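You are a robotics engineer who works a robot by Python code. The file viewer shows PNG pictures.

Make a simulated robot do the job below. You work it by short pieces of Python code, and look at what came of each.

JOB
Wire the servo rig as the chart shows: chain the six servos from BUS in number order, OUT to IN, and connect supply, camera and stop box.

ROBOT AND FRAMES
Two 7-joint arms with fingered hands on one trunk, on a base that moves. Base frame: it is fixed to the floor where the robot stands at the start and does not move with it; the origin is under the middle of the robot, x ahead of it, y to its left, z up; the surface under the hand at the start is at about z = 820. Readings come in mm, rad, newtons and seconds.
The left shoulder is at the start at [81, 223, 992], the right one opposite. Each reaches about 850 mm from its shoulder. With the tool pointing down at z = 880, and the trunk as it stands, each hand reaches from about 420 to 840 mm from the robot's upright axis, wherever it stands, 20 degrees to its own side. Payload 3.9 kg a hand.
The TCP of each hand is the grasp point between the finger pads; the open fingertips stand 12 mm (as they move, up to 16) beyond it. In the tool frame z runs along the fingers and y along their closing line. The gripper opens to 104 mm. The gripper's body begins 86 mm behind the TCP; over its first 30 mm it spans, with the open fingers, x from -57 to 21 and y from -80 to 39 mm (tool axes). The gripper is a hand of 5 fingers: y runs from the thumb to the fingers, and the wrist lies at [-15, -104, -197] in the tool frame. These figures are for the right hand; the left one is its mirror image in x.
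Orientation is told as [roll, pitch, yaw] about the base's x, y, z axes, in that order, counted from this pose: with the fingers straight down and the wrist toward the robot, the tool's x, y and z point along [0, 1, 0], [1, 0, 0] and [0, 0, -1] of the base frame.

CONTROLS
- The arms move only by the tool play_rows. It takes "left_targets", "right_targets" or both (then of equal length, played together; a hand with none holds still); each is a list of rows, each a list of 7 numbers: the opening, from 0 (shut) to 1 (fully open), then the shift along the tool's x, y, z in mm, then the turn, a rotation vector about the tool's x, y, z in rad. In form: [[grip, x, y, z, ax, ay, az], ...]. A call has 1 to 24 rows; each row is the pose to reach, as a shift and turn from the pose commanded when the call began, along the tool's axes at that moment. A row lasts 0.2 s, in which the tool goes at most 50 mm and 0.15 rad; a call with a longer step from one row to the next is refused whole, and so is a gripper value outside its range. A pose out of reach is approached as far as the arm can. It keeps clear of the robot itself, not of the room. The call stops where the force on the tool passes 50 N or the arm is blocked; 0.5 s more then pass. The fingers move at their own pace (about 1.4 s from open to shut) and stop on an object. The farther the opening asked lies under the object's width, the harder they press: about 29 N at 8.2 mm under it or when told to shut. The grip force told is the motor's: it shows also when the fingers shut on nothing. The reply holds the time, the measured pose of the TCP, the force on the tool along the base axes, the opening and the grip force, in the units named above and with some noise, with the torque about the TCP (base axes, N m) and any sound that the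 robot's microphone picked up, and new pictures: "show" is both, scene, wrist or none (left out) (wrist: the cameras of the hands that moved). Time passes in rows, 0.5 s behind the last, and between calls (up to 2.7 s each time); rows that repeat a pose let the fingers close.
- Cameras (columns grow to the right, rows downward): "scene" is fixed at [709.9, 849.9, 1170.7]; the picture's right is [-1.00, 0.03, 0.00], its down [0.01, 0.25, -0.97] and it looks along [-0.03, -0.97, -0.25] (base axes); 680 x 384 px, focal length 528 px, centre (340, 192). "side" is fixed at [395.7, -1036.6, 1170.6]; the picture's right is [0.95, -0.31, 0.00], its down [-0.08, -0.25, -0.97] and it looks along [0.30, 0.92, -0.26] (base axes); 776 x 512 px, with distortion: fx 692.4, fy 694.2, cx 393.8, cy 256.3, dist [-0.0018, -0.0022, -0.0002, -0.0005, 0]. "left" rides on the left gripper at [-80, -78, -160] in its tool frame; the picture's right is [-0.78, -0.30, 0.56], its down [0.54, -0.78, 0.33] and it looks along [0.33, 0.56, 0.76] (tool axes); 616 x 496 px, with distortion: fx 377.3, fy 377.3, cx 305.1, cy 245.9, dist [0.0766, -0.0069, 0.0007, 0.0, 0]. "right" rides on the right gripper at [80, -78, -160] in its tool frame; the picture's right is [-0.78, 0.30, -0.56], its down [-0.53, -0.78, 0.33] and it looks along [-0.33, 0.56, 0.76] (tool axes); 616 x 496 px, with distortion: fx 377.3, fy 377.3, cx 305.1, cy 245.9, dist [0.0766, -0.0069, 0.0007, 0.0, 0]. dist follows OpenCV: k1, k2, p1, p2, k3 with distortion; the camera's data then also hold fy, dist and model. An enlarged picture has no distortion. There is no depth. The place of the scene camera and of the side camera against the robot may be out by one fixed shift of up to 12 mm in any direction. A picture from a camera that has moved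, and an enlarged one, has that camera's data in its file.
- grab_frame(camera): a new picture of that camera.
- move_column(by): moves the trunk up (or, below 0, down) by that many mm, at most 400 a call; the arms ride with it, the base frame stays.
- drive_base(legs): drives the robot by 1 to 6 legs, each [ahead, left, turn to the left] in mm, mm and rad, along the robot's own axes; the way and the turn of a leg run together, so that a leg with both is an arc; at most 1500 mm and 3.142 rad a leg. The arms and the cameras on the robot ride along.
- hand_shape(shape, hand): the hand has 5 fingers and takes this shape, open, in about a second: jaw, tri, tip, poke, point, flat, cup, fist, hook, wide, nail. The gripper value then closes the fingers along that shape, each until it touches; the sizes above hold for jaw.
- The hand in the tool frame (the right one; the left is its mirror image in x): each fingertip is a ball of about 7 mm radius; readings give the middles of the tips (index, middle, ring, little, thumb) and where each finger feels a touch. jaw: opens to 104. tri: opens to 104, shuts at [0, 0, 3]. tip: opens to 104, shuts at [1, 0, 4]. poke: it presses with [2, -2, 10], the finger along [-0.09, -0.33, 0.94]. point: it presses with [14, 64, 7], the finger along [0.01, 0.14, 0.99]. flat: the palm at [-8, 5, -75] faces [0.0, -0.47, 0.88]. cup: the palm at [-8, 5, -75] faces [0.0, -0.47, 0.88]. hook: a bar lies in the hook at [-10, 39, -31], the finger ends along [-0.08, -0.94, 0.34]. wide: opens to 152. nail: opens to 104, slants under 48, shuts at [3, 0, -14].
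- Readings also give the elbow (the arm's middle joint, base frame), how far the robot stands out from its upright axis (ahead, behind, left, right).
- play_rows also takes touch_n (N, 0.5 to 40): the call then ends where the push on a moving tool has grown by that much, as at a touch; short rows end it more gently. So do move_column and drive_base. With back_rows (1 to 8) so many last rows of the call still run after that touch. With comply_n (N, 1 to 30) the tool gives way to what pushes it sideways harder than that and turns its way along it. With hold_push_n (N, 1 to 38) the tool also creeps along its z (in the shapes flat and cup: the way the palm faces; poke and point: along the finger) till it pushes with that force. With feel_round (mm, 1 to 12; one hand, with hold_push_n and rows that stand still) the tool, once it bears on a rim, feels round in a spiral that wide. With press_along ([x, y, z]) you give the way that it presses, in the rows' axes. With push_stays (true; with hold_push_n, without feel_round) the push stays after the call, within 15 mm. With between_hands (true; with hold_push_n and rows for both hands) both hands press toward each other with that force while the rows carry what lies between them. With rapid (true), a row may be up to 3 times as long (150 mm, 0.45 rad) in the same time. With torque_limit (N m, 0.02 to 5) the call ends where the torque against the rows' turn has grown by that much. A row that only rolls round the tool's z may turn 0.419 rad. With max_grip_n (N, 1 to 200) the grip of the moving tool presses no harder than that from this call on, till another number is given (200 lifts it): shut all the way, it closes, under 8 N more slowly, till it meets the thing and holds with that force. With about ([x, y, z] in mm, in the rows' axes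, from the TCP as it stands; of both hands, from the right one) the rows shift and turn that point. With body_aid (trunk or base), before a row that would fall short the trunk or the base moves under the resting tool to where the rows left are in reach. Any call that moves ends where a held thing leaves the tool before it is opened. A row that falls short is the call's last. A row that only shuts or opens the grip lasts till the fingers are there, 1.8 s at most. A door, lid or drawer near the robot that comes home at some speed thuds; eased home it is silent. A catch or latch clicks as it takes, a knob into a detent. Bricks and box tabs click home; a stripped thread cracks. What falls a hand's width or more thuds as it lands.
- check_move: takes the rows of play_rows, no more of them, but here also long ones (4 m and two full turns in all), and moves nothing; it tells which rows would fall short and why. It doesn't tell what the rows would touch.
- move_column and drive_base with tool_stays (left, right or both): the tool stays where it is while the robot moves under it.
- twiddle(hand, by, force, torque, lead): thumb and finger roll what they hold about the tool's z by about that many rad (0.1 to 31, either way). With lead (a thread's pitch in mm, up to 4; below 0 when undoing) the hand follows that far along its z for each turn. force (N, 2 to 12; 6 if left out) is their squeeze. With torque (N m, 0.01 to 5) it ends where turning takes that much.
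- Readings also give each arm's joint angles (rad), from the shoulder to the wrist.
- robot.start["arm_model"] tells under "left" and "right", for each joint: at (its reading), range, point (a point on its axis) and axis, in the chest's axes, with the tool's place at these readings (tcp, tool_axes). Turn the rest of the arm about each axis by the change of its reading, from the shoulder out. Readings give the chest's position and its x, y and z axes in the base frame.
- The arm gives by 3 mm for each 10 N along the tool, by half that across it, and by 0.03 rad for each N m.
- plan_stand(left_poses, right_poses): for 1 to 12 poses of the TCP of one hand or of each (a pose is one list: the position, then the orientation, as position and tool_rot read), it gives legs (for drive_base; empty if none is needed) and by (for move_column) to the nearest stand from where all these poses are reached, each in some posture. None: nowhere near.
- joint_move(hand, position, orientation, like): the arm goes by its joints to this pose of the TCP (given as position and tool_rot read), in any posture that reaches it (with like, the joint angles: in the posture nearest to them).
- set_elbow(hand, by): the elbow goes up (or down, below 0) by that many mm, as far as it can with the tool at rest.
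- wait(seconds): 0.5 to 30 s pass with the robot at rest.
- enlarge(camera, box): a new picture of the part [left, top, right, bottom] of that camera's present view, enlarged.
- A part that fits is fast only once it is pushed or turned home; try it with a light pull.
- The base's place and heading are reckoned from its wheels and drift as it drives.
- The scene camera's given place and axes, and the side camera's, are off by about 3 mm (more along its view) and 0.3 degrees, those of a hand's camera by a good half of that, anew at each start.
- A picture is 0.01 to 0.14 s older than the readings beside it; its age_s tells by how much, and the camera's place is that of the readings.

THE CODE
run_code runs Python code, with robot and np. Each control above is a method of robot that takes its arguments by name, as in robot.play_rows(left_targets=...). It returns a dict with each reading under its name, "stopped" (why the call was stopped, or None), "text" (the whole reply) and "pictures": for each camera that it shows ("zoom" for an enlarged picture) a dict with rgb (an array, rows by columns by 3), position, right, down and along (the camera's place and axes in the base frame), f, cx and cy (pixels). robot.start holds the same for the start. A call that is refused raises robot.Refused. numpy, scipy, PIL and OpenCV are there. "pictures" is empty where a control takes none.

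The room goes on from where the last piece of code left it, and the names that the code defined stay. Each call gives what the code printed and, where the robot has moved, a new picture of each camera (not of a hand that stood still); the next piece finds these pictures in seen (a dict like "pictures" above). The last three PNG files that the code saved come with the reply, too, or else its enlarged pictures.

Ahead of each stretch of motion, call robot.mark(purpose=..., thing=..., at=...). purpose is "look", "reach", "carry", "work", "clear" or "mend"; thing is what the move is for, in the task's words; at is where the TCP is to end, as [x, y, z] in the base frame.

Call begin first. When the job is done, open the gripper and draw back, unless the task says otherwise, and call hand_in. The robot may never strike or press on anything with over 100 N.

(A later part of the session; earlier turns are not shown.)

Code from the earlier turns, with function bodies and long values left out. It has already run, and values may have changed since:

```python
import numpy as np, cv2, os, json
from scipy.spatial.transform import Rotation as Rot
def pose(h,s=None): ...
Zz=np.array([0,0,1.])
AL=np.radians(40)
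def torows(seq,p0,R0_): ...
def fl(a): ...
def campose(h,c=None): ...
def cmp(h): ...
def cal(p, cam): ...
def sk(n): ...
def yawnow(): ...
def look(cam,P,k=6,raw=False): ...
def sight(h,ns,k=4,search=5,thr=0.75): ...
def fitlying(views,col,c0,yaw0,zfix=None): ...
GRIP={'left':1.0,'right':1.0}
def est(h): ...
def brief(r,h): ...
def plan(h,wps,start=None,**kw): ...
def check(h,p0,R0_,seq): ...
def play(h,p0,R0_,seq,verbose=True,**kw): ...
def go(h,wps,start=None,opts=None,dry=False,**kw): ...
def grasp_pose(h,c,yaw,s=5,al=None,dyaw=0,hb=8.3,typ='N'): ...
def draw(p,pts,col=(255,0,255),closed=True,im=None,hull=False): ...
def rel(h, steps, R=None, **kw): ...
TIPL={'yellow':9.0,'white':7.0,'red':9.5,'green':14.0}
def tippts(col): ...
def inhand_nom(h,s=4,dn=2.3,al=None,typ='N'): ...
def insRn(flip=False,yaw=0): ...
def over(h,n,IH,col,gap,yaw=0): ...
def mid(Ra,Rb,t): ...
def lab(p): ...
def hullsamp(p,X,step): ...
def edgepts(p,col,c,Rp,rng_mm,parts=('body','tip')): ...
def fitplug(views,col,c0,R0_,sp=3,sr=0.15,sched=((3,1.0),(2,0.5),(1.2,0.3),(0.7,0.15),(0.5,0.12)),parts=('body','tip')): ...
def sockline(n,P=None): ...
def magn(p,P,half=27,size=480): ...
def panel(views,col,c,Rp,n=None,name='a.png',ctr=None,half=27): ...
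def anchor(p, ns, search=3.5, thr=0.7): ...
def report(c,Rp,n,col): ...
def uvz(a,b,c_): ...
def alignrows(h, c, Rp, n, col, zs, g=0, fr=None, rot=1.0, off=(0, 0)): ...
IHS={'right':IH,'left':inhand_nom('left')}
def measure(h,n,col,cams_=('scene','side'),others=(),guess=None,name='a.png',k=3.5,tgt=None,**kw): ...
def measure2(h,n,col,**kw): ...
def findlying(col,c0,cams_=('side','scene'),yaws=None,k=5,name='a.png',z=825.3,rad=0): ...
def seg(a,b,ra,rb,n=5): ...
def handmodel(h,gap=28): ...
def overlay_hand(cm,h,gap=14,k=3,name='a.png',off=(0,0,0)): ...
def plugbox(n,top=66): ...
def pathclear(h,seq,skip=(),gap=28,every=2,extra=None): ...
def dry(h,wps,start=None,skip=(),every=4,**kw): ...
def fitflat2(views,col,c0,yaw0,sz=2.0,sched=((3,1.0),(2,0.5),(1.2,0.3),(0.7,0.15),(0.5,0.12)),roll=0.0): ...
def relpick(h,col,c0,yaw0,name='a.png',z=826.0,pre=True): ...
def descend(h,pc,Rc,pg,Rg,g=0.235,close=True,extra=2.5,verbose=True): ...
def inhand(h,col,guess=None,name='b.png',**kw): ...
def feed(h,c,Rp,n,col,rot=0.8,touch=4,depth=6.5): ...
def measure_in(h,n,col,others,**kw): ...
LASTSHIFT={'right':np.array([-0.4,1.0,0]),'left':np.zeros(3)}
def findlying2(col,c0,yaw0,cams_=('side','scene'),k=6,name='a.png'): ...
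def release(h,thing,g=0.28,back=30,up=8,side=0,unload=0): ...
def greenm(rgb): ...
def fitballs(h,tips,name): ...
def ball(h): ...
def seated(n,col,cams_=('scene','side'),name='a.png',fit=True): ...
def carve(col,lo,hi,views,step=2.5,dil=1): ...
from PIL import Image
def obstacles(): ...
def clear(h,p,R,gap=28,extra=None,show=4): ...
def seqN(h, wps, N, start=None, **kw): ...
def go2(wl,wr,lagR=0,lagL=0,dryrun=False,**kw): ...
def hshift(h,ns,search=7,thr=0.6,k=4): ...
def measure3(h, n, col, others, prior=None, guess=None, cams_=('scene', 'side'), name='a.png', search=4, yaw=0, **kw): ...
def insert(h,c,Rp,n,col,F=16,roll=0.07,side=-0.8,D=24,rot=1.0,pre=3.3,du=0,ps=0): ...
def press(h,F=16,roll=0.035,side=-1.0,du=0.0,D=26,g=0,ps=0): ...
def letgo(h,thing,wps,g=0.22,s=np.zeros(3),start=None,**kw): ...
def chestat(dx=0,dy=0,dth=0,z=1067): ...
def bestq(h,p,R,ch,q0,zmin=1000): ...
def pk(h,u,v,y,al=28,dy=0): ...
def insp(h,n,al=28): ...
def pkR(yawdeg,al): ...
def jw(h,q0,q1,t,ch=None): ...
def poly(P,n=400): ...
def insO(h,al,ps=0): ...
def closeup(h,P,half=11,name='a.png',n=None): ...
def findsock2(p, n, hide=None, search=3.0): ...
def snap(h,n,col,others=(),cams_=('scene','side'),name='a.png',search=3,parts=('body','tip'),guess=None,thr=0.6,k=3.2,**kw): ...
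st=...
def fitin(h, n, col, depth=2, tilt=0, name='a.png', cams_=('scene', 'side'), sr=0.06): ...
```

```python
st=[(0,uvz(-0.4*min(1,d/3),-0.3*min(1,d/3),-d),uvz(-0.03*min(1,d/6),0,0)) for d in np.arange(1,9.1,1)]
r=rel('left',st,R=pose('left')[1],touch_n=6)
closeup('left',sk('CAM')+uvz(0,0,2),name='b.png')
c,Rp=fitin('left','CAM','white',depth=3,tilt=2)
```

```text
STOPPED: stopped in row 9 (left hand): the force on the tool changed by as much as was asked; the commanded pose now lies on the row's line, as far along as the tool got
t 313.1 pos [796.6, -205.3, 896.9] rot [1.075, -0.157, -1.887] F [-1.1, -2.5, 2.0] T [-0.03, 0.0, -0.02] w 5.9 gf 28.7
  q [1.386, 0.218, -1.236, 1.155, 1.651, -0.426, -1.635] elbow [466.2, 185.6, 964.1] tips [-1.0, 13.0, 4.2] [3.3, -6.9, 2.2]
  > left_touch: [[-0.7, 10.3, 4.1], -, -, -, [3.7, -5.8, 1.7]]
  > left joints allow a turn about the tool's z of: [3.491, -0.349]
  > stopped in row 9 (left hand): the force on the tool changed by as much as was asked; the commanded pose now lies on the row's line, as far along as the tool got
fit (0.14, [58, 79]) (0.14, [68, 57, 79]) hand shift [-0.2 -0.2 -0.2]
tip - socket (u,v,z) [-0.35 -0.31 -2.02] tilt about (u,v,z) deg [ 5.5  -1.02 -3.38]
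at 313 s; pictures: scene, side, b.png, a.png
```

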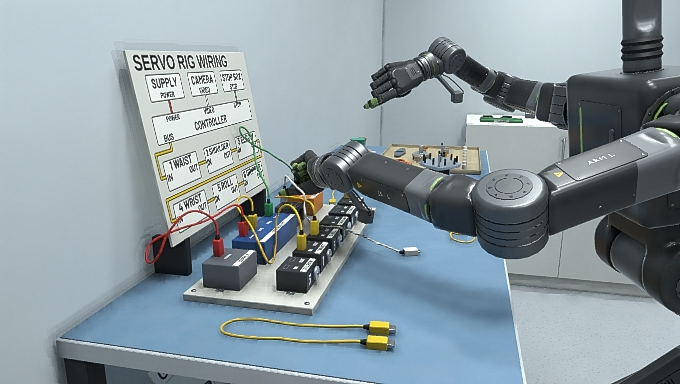

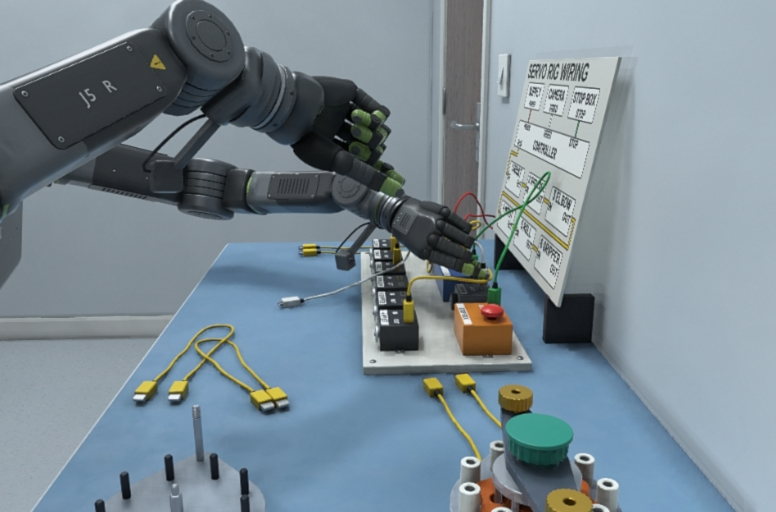

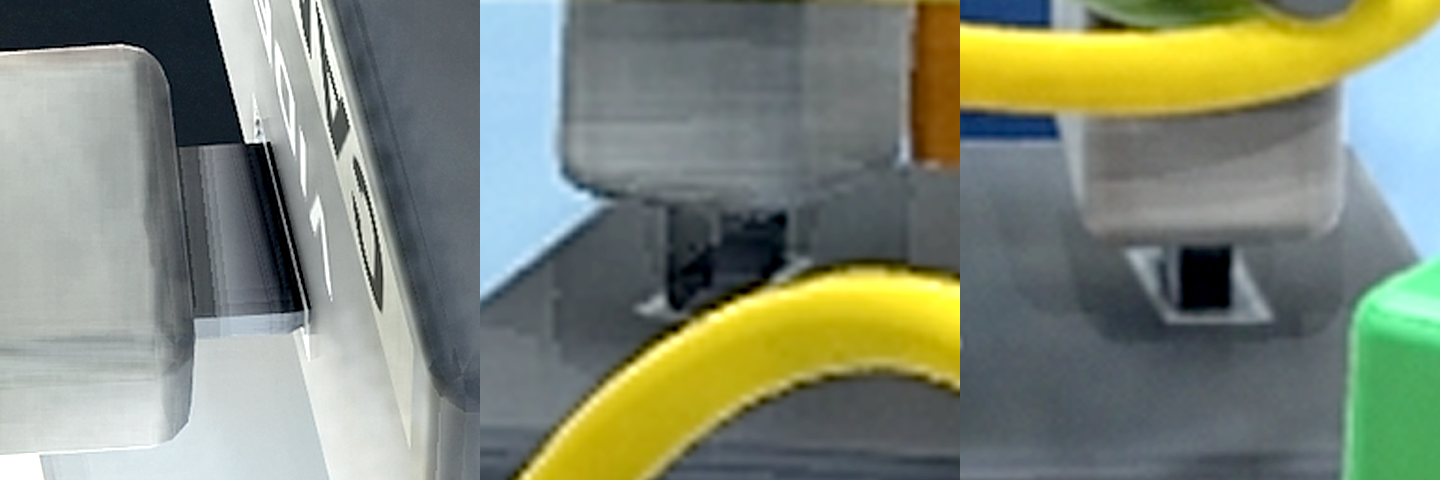

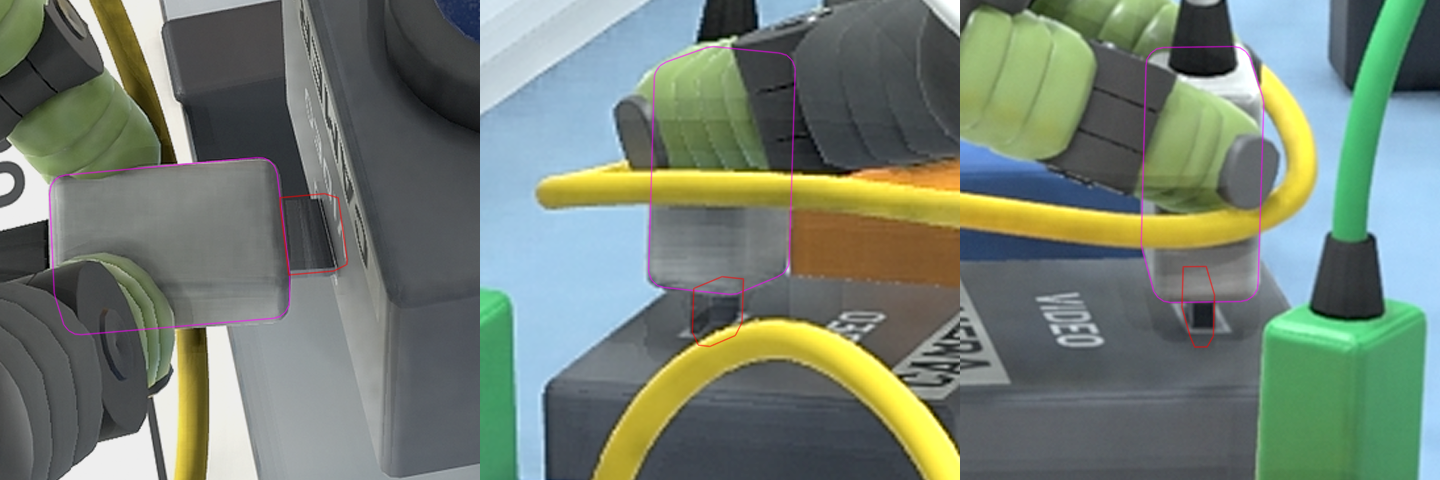

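```python
st=[(0,uvz(0.3*f,4.2*f,-2.2*f)) for f in(0.2,0.4,0.6,0.8,1.0,1.0)]
r=rel('left',st,R=pose('left')[1],touch_n=5)
closeup('left',sk('CAM')+uvz(0,0,2),name='b.png')
c,Rp=fitin('left','CAM','white',depth=2.5,tilt=1)
```

```text
t 314.4 pos [796.8, -201.5, 896.7] rot [1.077, -0.158, -1.887] F [-2.1, -3.5, 5.7] T [-0.12, 0.03, -0.03] w 6.5 gf 28.8
  q [1.377, 0.22, -1.223, 1.15, 1.667, -0.431, -1.662] elbow [463.0, 180.8, 962.7] tips [-0.8, 13.9, 4.0] [4.5, -5.7, 1.0]
  > left_touch: [[-0.2, 10.4, 3.6], -, -, -, [3.9, -5.3, 0.4]]
  > left joints allow a turn about the tool's z of: [3.491, -0.349]
fit (0.15, [60, 73]) (0.18, [71, 61, 76]) hand shift [-0.3 -0.4 -0.2]
tip - socket (u,v,z) [-0.36 -0.61 -1.93] tilt about (u,v,z) deg [ 3.   -1.37 -1.71]
at 314 s; pictures: scene, side, b.png, a.png
```

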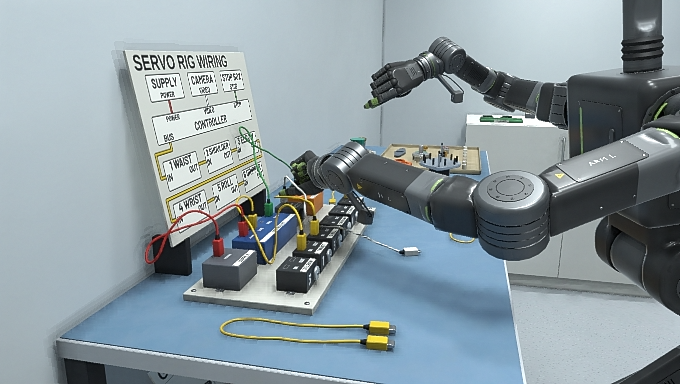

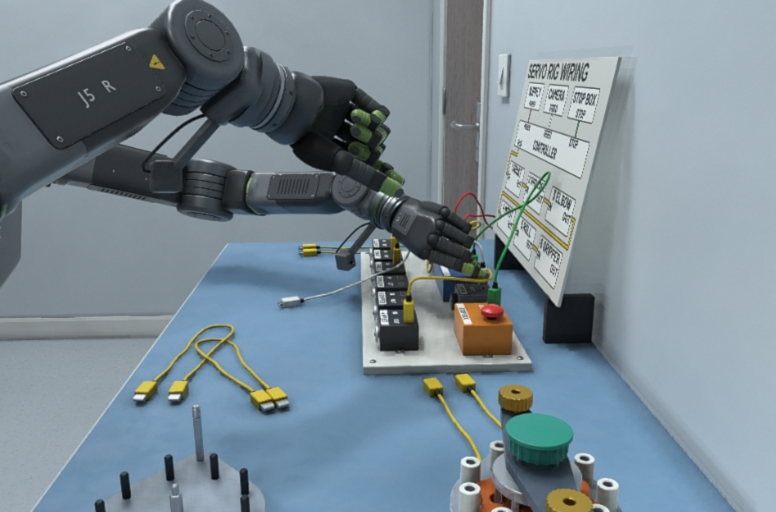

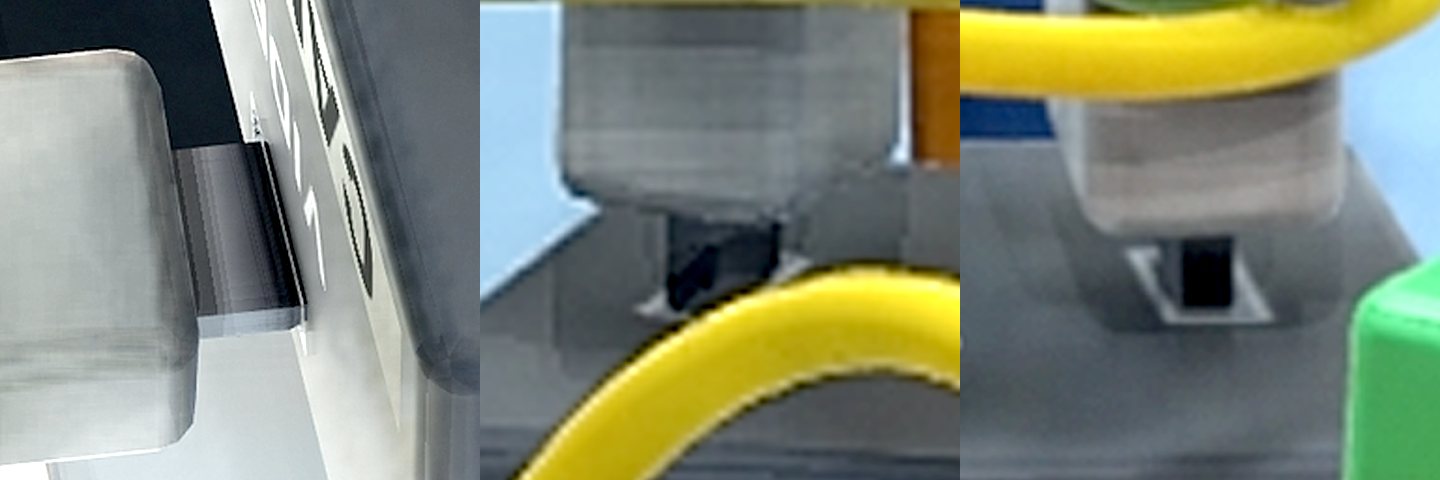

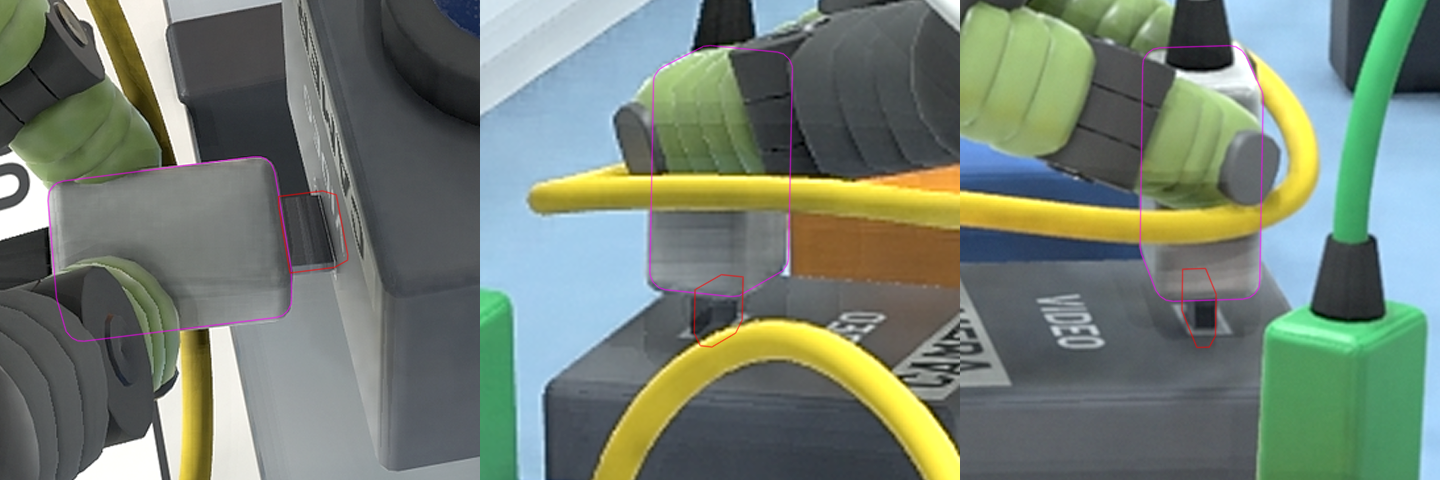

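```python
robot.mark(purpose='mend',thing='level the pinch on the white plug',at=fl(pose('left')[0]+uvz(0,-3.2,-3)))
st=[(0,uvz(0.2*f,-3.3*f,-1.0*f),uvz(0.085*f,0,0)) for f in(0.35,0.7,1.0,1.0)]
r=rel('left',st,R=pose('left')[1],max_grip_n=3)
closeup('left',sk('CAM')+uvz(0,0,2),name='b.png')
c,Rp=fitin('left','CAM','white',depth=2,tilt=0)
```

```text
t 315.7 pos [798.2, -201.3, 893.9] rot [1.07, -0.072, -1.884] F [-0.5, -0.2, 3.3] T [0.0, -0.01, -0.01] w 3.2 gf 3.4
  q [1.429, 0.211, -1.29, 1.147, 1.573, -0.449, -1.567] elbow [468.7, 179.6, 981.7] tips [0.0, 12.6, 4.8] [1.3, -8.8, 2.8]
  > left_touch: [[0.3, 9.1, 4.9], -, -, -, [1.8, -6.8, 3.1]]
  > left joints allow a turn about the tool's z of: [3.142, -1.222]
fit (0.16, [67, 67]) (0.23, [74, 62, 71]) hand shift [-1.5 -1.7  0.7]
tip - socket (u,v,z) [-0.75 -2.46 -2.36] tilt about (u,v,z) deg [-1.14  3.22  0.96]
at 316 s; pictures: scene, left, side, b.png, a.png
```

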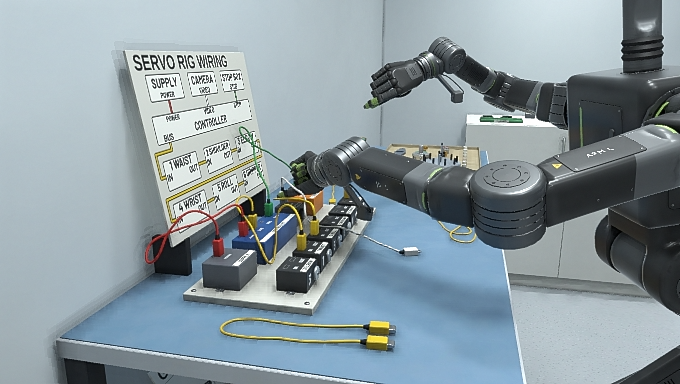

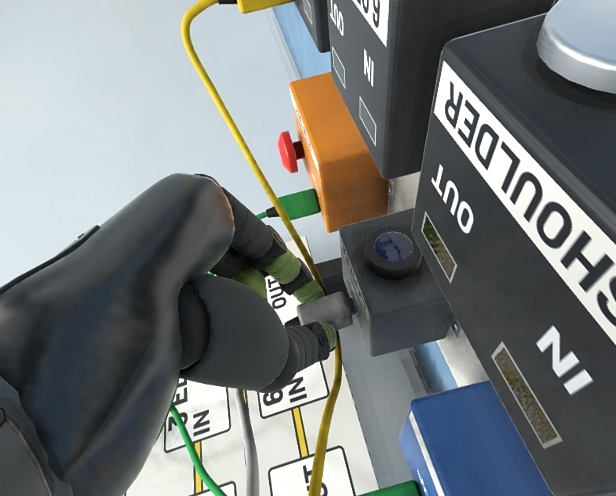

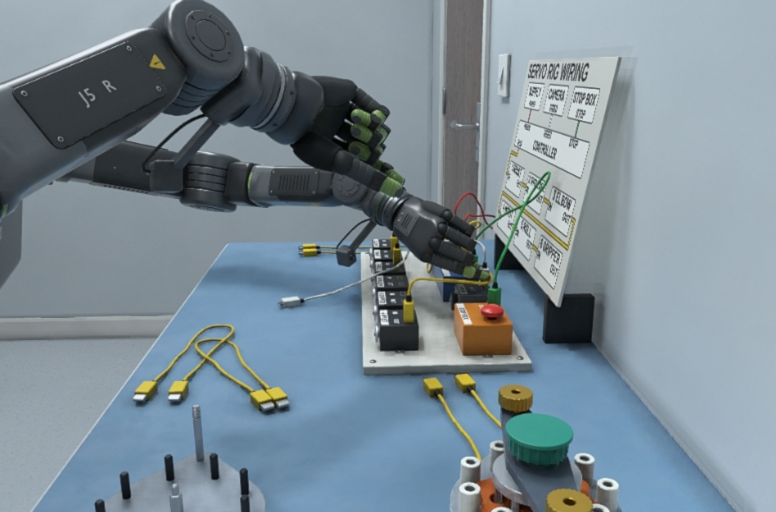

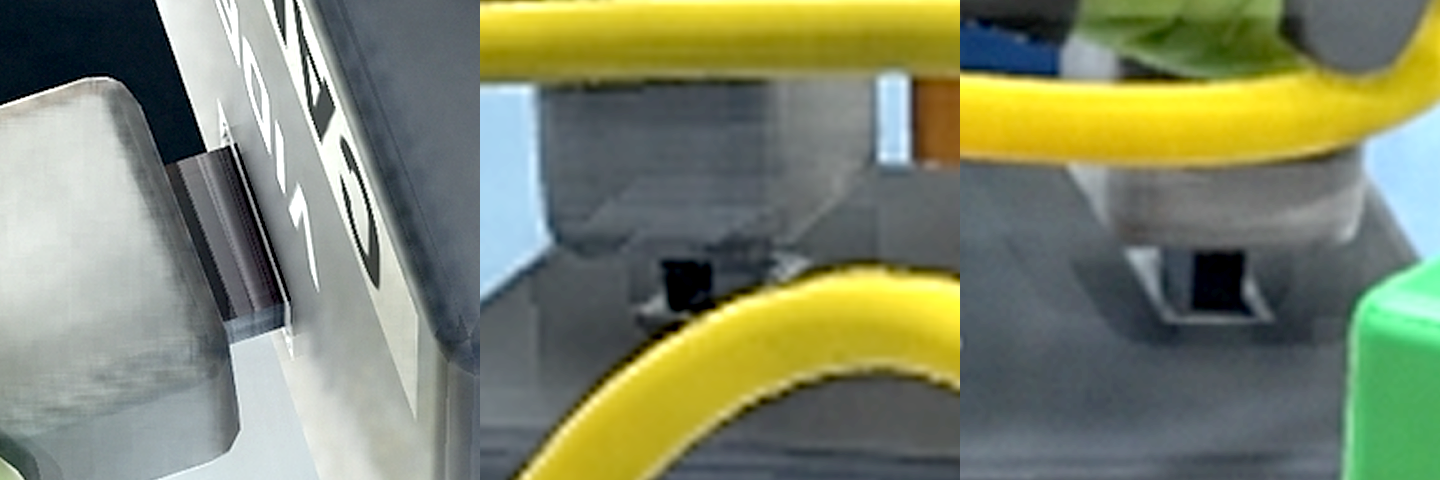

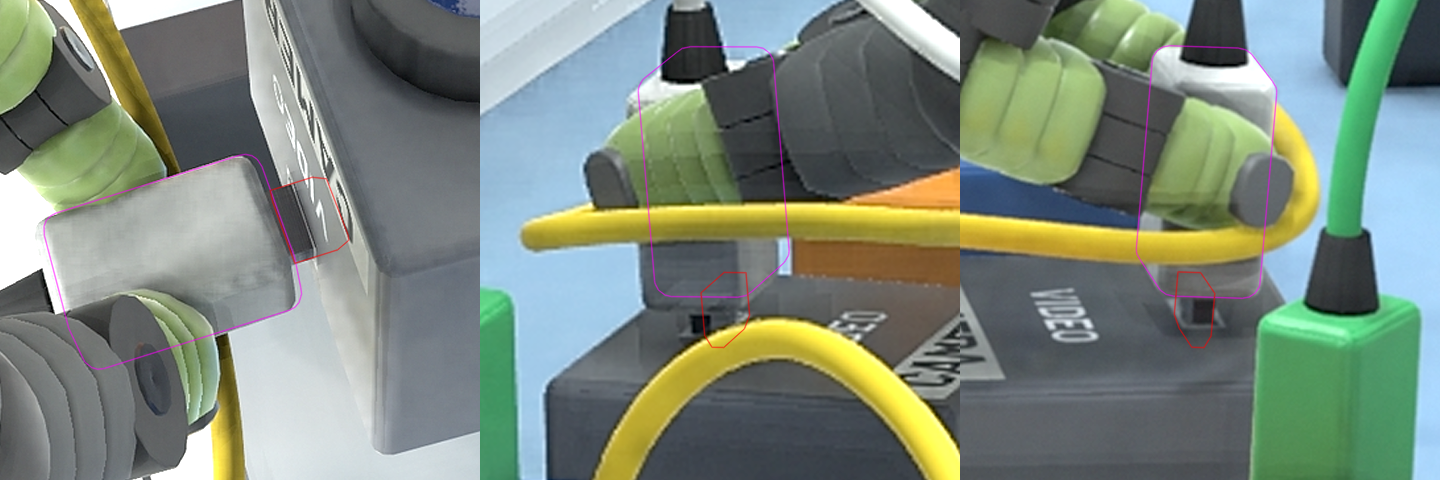

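```python
robot.mark(purpose='work',thing='push the white plug into CAMERA VIDEO',at=fl(pose('left')[0]-[0,0,3.5]))
st=[(0,uvz(0,0,0))]*2+[(0,uvz(-0.8*min(1,d/6),0.5*min(1,d/8),-d),uvz(-0.02*min(1,d/8),0,0)) for d in np.arange(1.5,15.1,1.5)]
r=rel('left',st,R=pose('left')[1],touch_n=10,max_grip_n=20)
closeup('left',sk('CAM')+uvz(0,0,2),name='b.png')
c,Rp=fitin('left','CAM','white',depth=6,tilt=0)
```

```text
STOPPED: stopped in row 11 (left hand): the force on the tool changed by as much as was asked; the commanded pose now lies on the row's line, as far along as the tool got
t 318.3 pos [795.9, -203.8, 887.9] rot [1.07, -0.095, -1.888] F [-0.4, -3.4, 3.4] T [-0.04, 0.02, 0.0] w 1.9 gf 19.9
  q [1.403, 0.215, -1.269, 1.155, 1.59, -0.44, -1.595] elbow [467.5, 178.5, 971.7] tips [-0.5, 13.9, 5.3] [8.1, -4.7, 0.9]
  > left_touch: [[-0.9, 11.4, 5.0], -, -, -, [6.6, -2.7, -0.1]]
  > left joints allow a turn about the tool's z of: [3.316, -1.222]
  > stopped in row 11 (left hand): the force on the tool changed by as much as was asked; the commanded pose now lies on the row's line, as far along as the tool got
fit (0.22, [51, 73]) (0.22, [57, 53, 73]) hand shift [1.1 1.3 0.7]
tip - socket (u,v,z) [ 1.41 -6.38 -5.63] tilt about (u,v,z) deg [-20.69  -2.17  -0.79]
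at 318 s; pictures: scene, left, side, b.png, a.png
```

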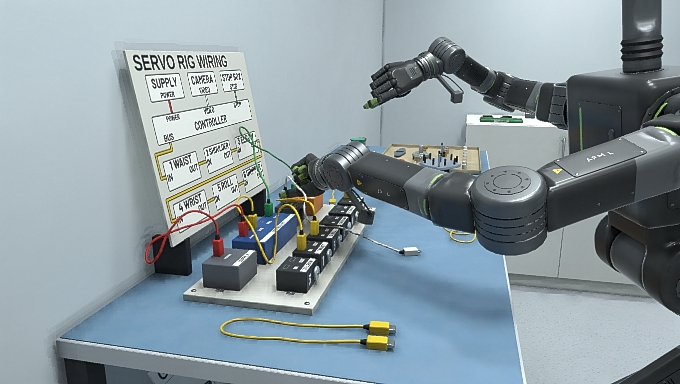

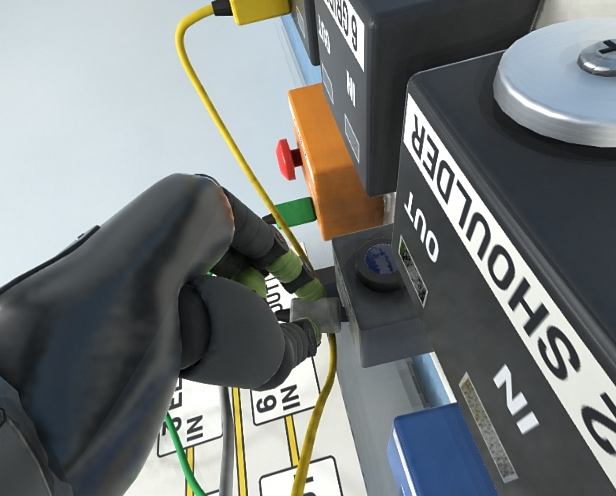

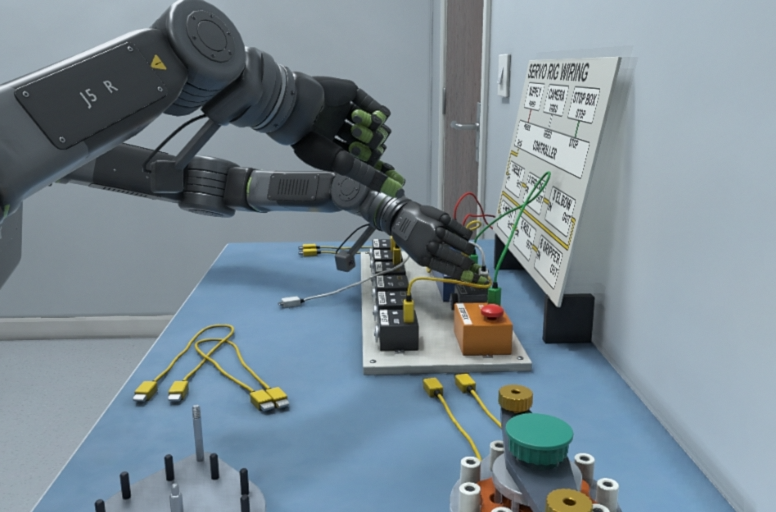

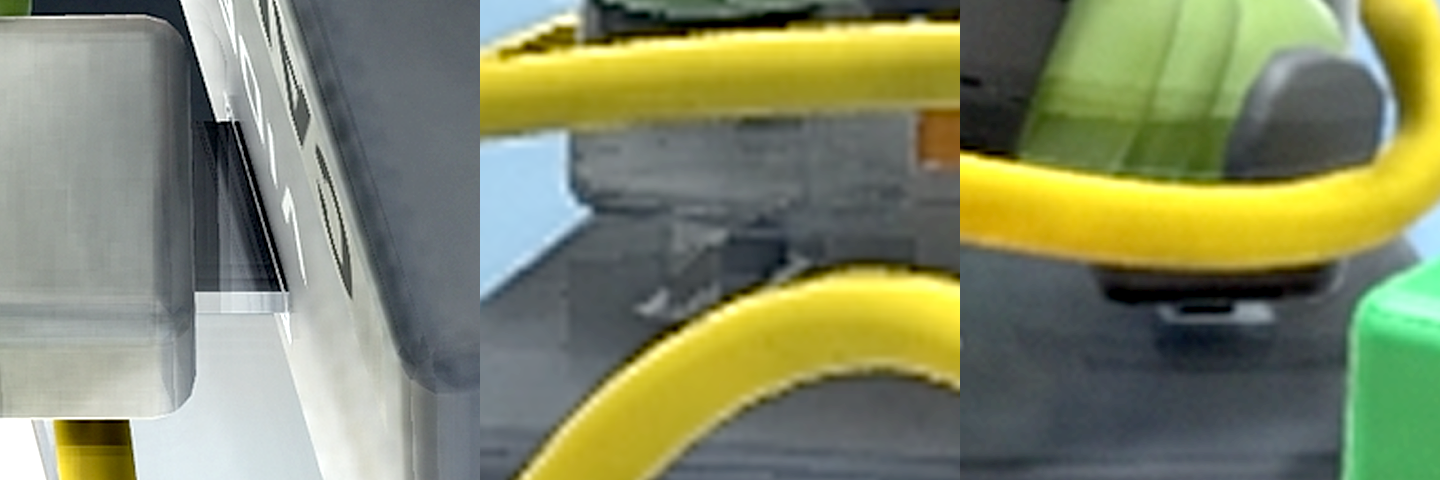

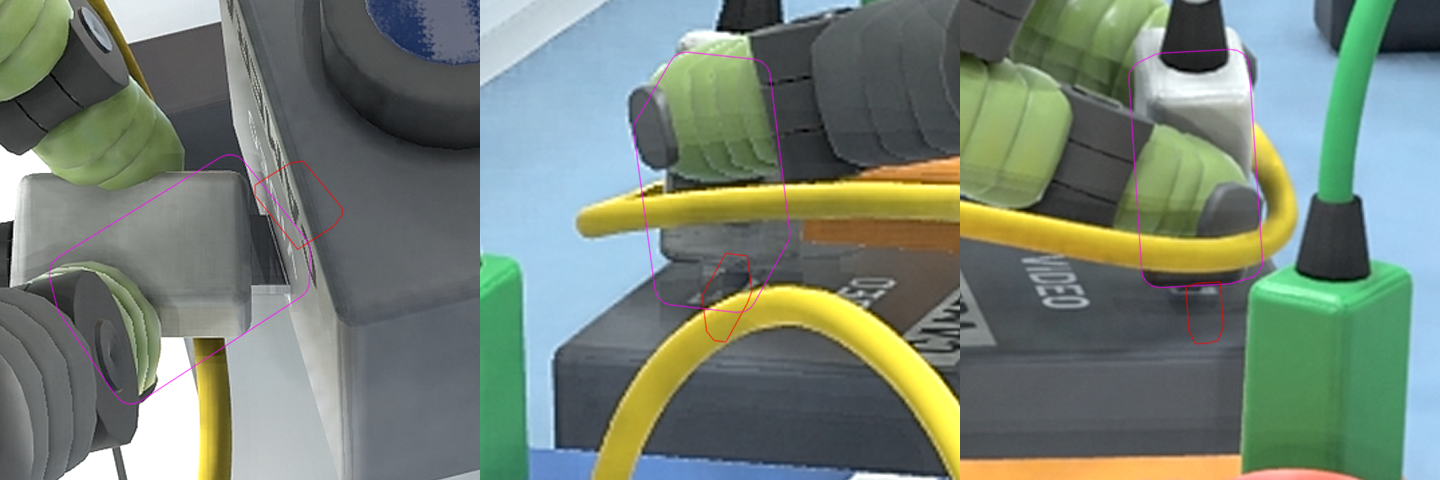

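```python
robot.mark(purpose='mend',thing='right the white plug in its socket',at=fl(pose('left')[0]+uvz(1,1.5,4)))
st=[(0,uvz(1.0*f,2.0*f,5.0*f),uvz(0.04*f,0,0)) for f in(0.3,0.6,0.85,1.0,1.0)]
r=rel('left',st,R=pose('left')[1],max_grip_n=3)
closeup('left',sk('CAM')+uvz(0,0,12),half=22,name='a.png')
closeup('left',sk('CAM')+uvz(0,0,2),name='b.png')
```

```text
t 319.8 pos [798.6, -199.5, 892.9] rot [1.066, -0.05, -1.882] F [-0.8, -0.3, 1.5] T [-0.02, -0.01, -0.04] w 2.0 gf 3.4
  q [1.435, 0.218, -1.297, 1.159, 1.543, -0.459, -1.541] elbow [470.4, 180.5, 981.9] tips [-1.0, 13.8, 4.4] [0.6, -10.6, 2.8]
  > left_touch: [[-1.5, 9.5, 4.6], -, -, -, [2.0, -7.0, 2.8]]
  > left joints allow a turn about the tool's z of: [3.142, -1.222]
at 320 s; pictures: scene, left, side, a.png, b.png
```

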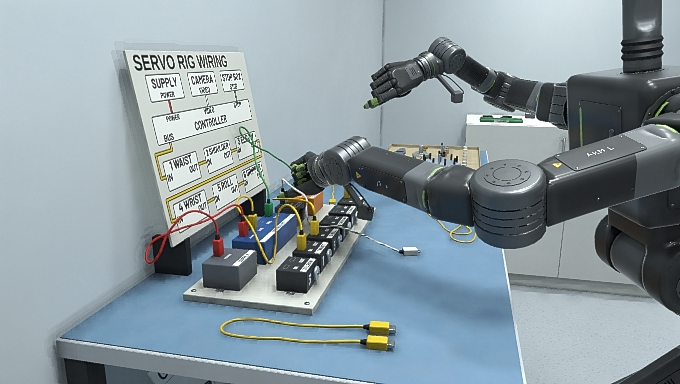

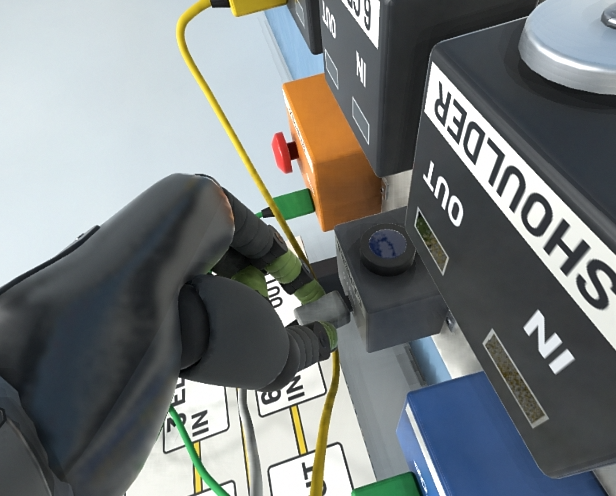

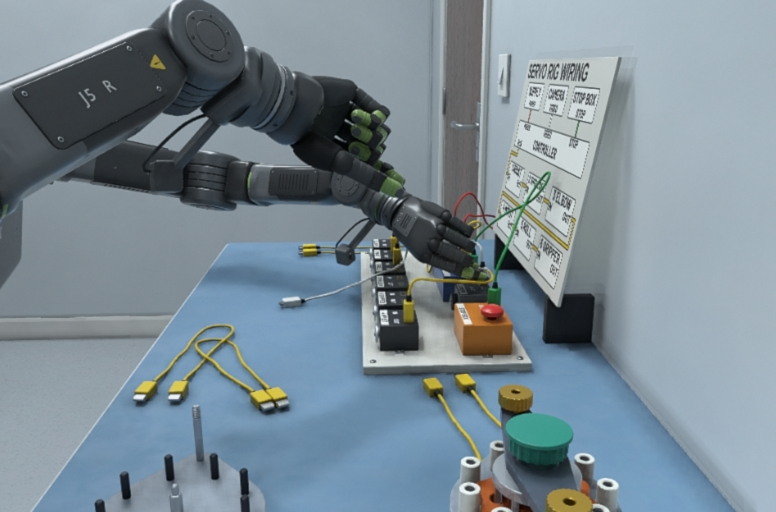

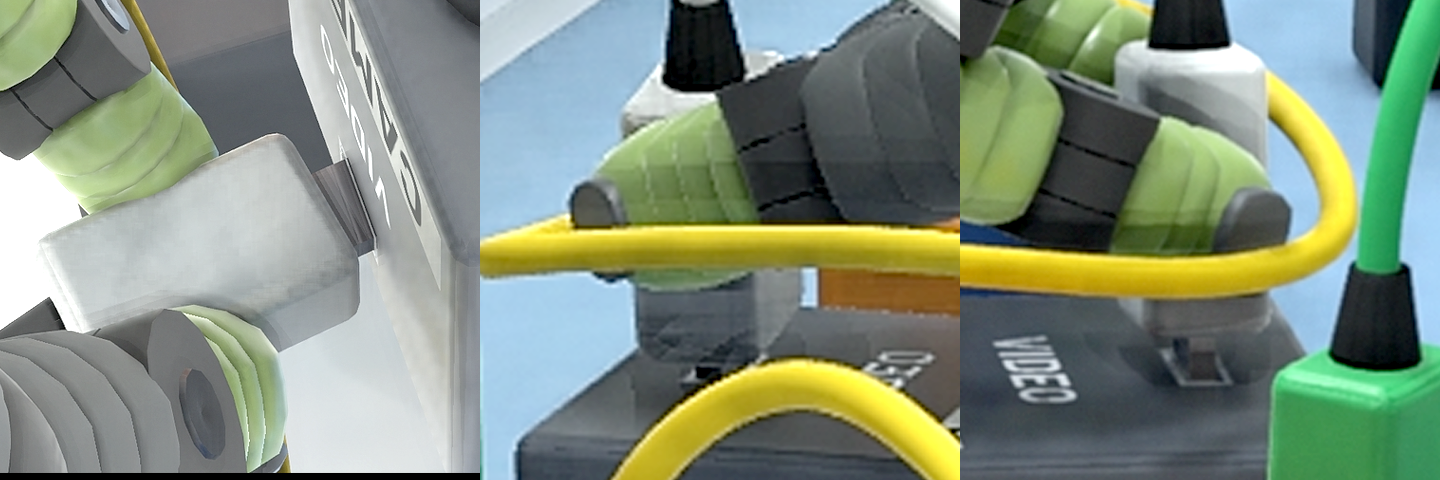

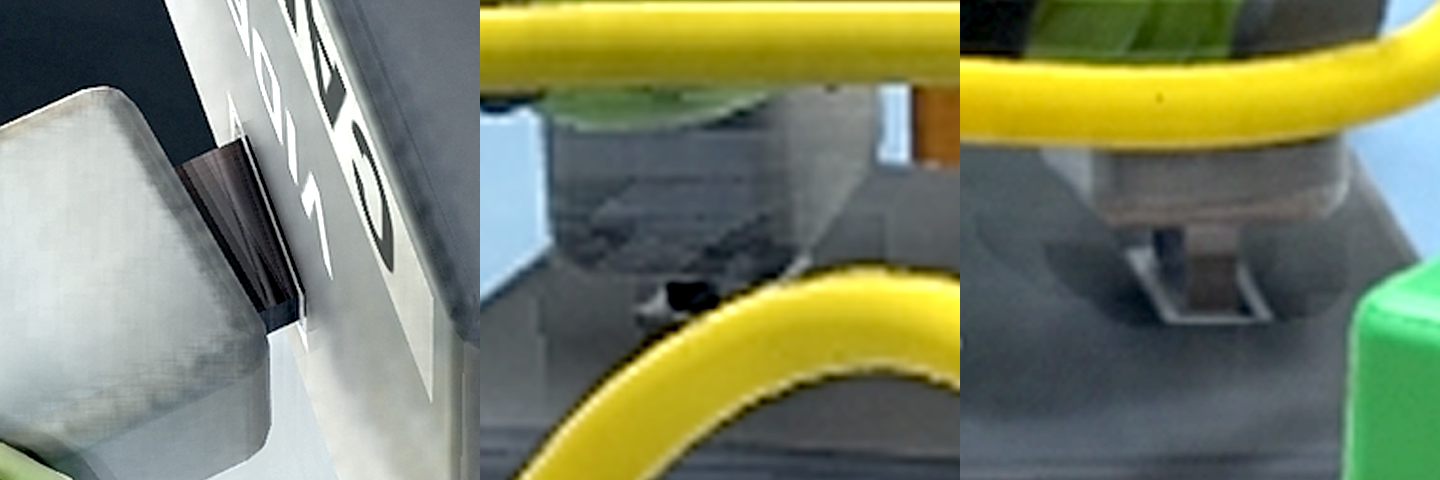

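```python
import inspect
print(AL,TIPL,LASTSHIFT,GRIP)
closeup('left',sk('CAM')+Zz*10,22,'a.png','CAM')
```

```text
0.6981317007977318 {'yellow': 9.0, 'white': 6.5, 'red': 9.5, 'green': 14.0} {'right': array([ 0.45,  2.35, -2.23]), 'left': array([ 2.97,  2.3 , -0.42])} {'left': 0.0, 'right': 0.27}
at 320 s; pictures: a.png
```

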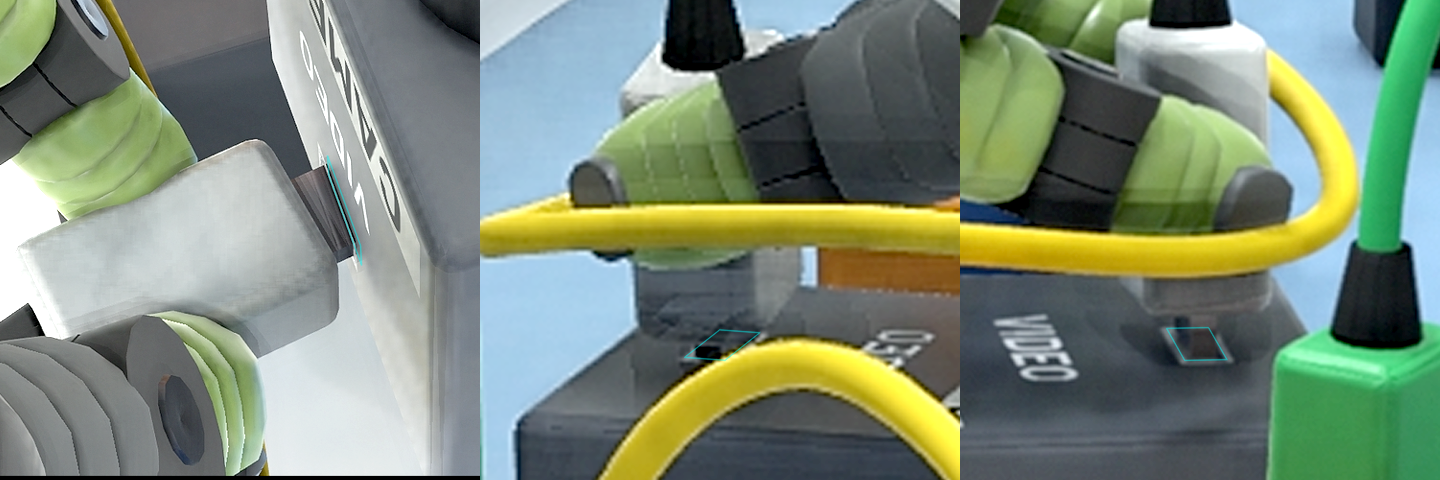

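```python
a=robot.enlarge(camera='side',box=[250,150,650,400])['pictures']['zoom']['rgb'];Image.fromarray(a).save('a.png')
a=robot.enlarge(camera='scene',box=[150,100,550,330])['pictures']['zoom']['rgb'];Image.fromarray(a).save('b.png')
a=robot.grab_frame(camera='left')['pictures']['left']['rgb'];Image.fromarray(a).save('c.png')
```

```text
at 320 s; pictures: a.png, b.png, c.png
```

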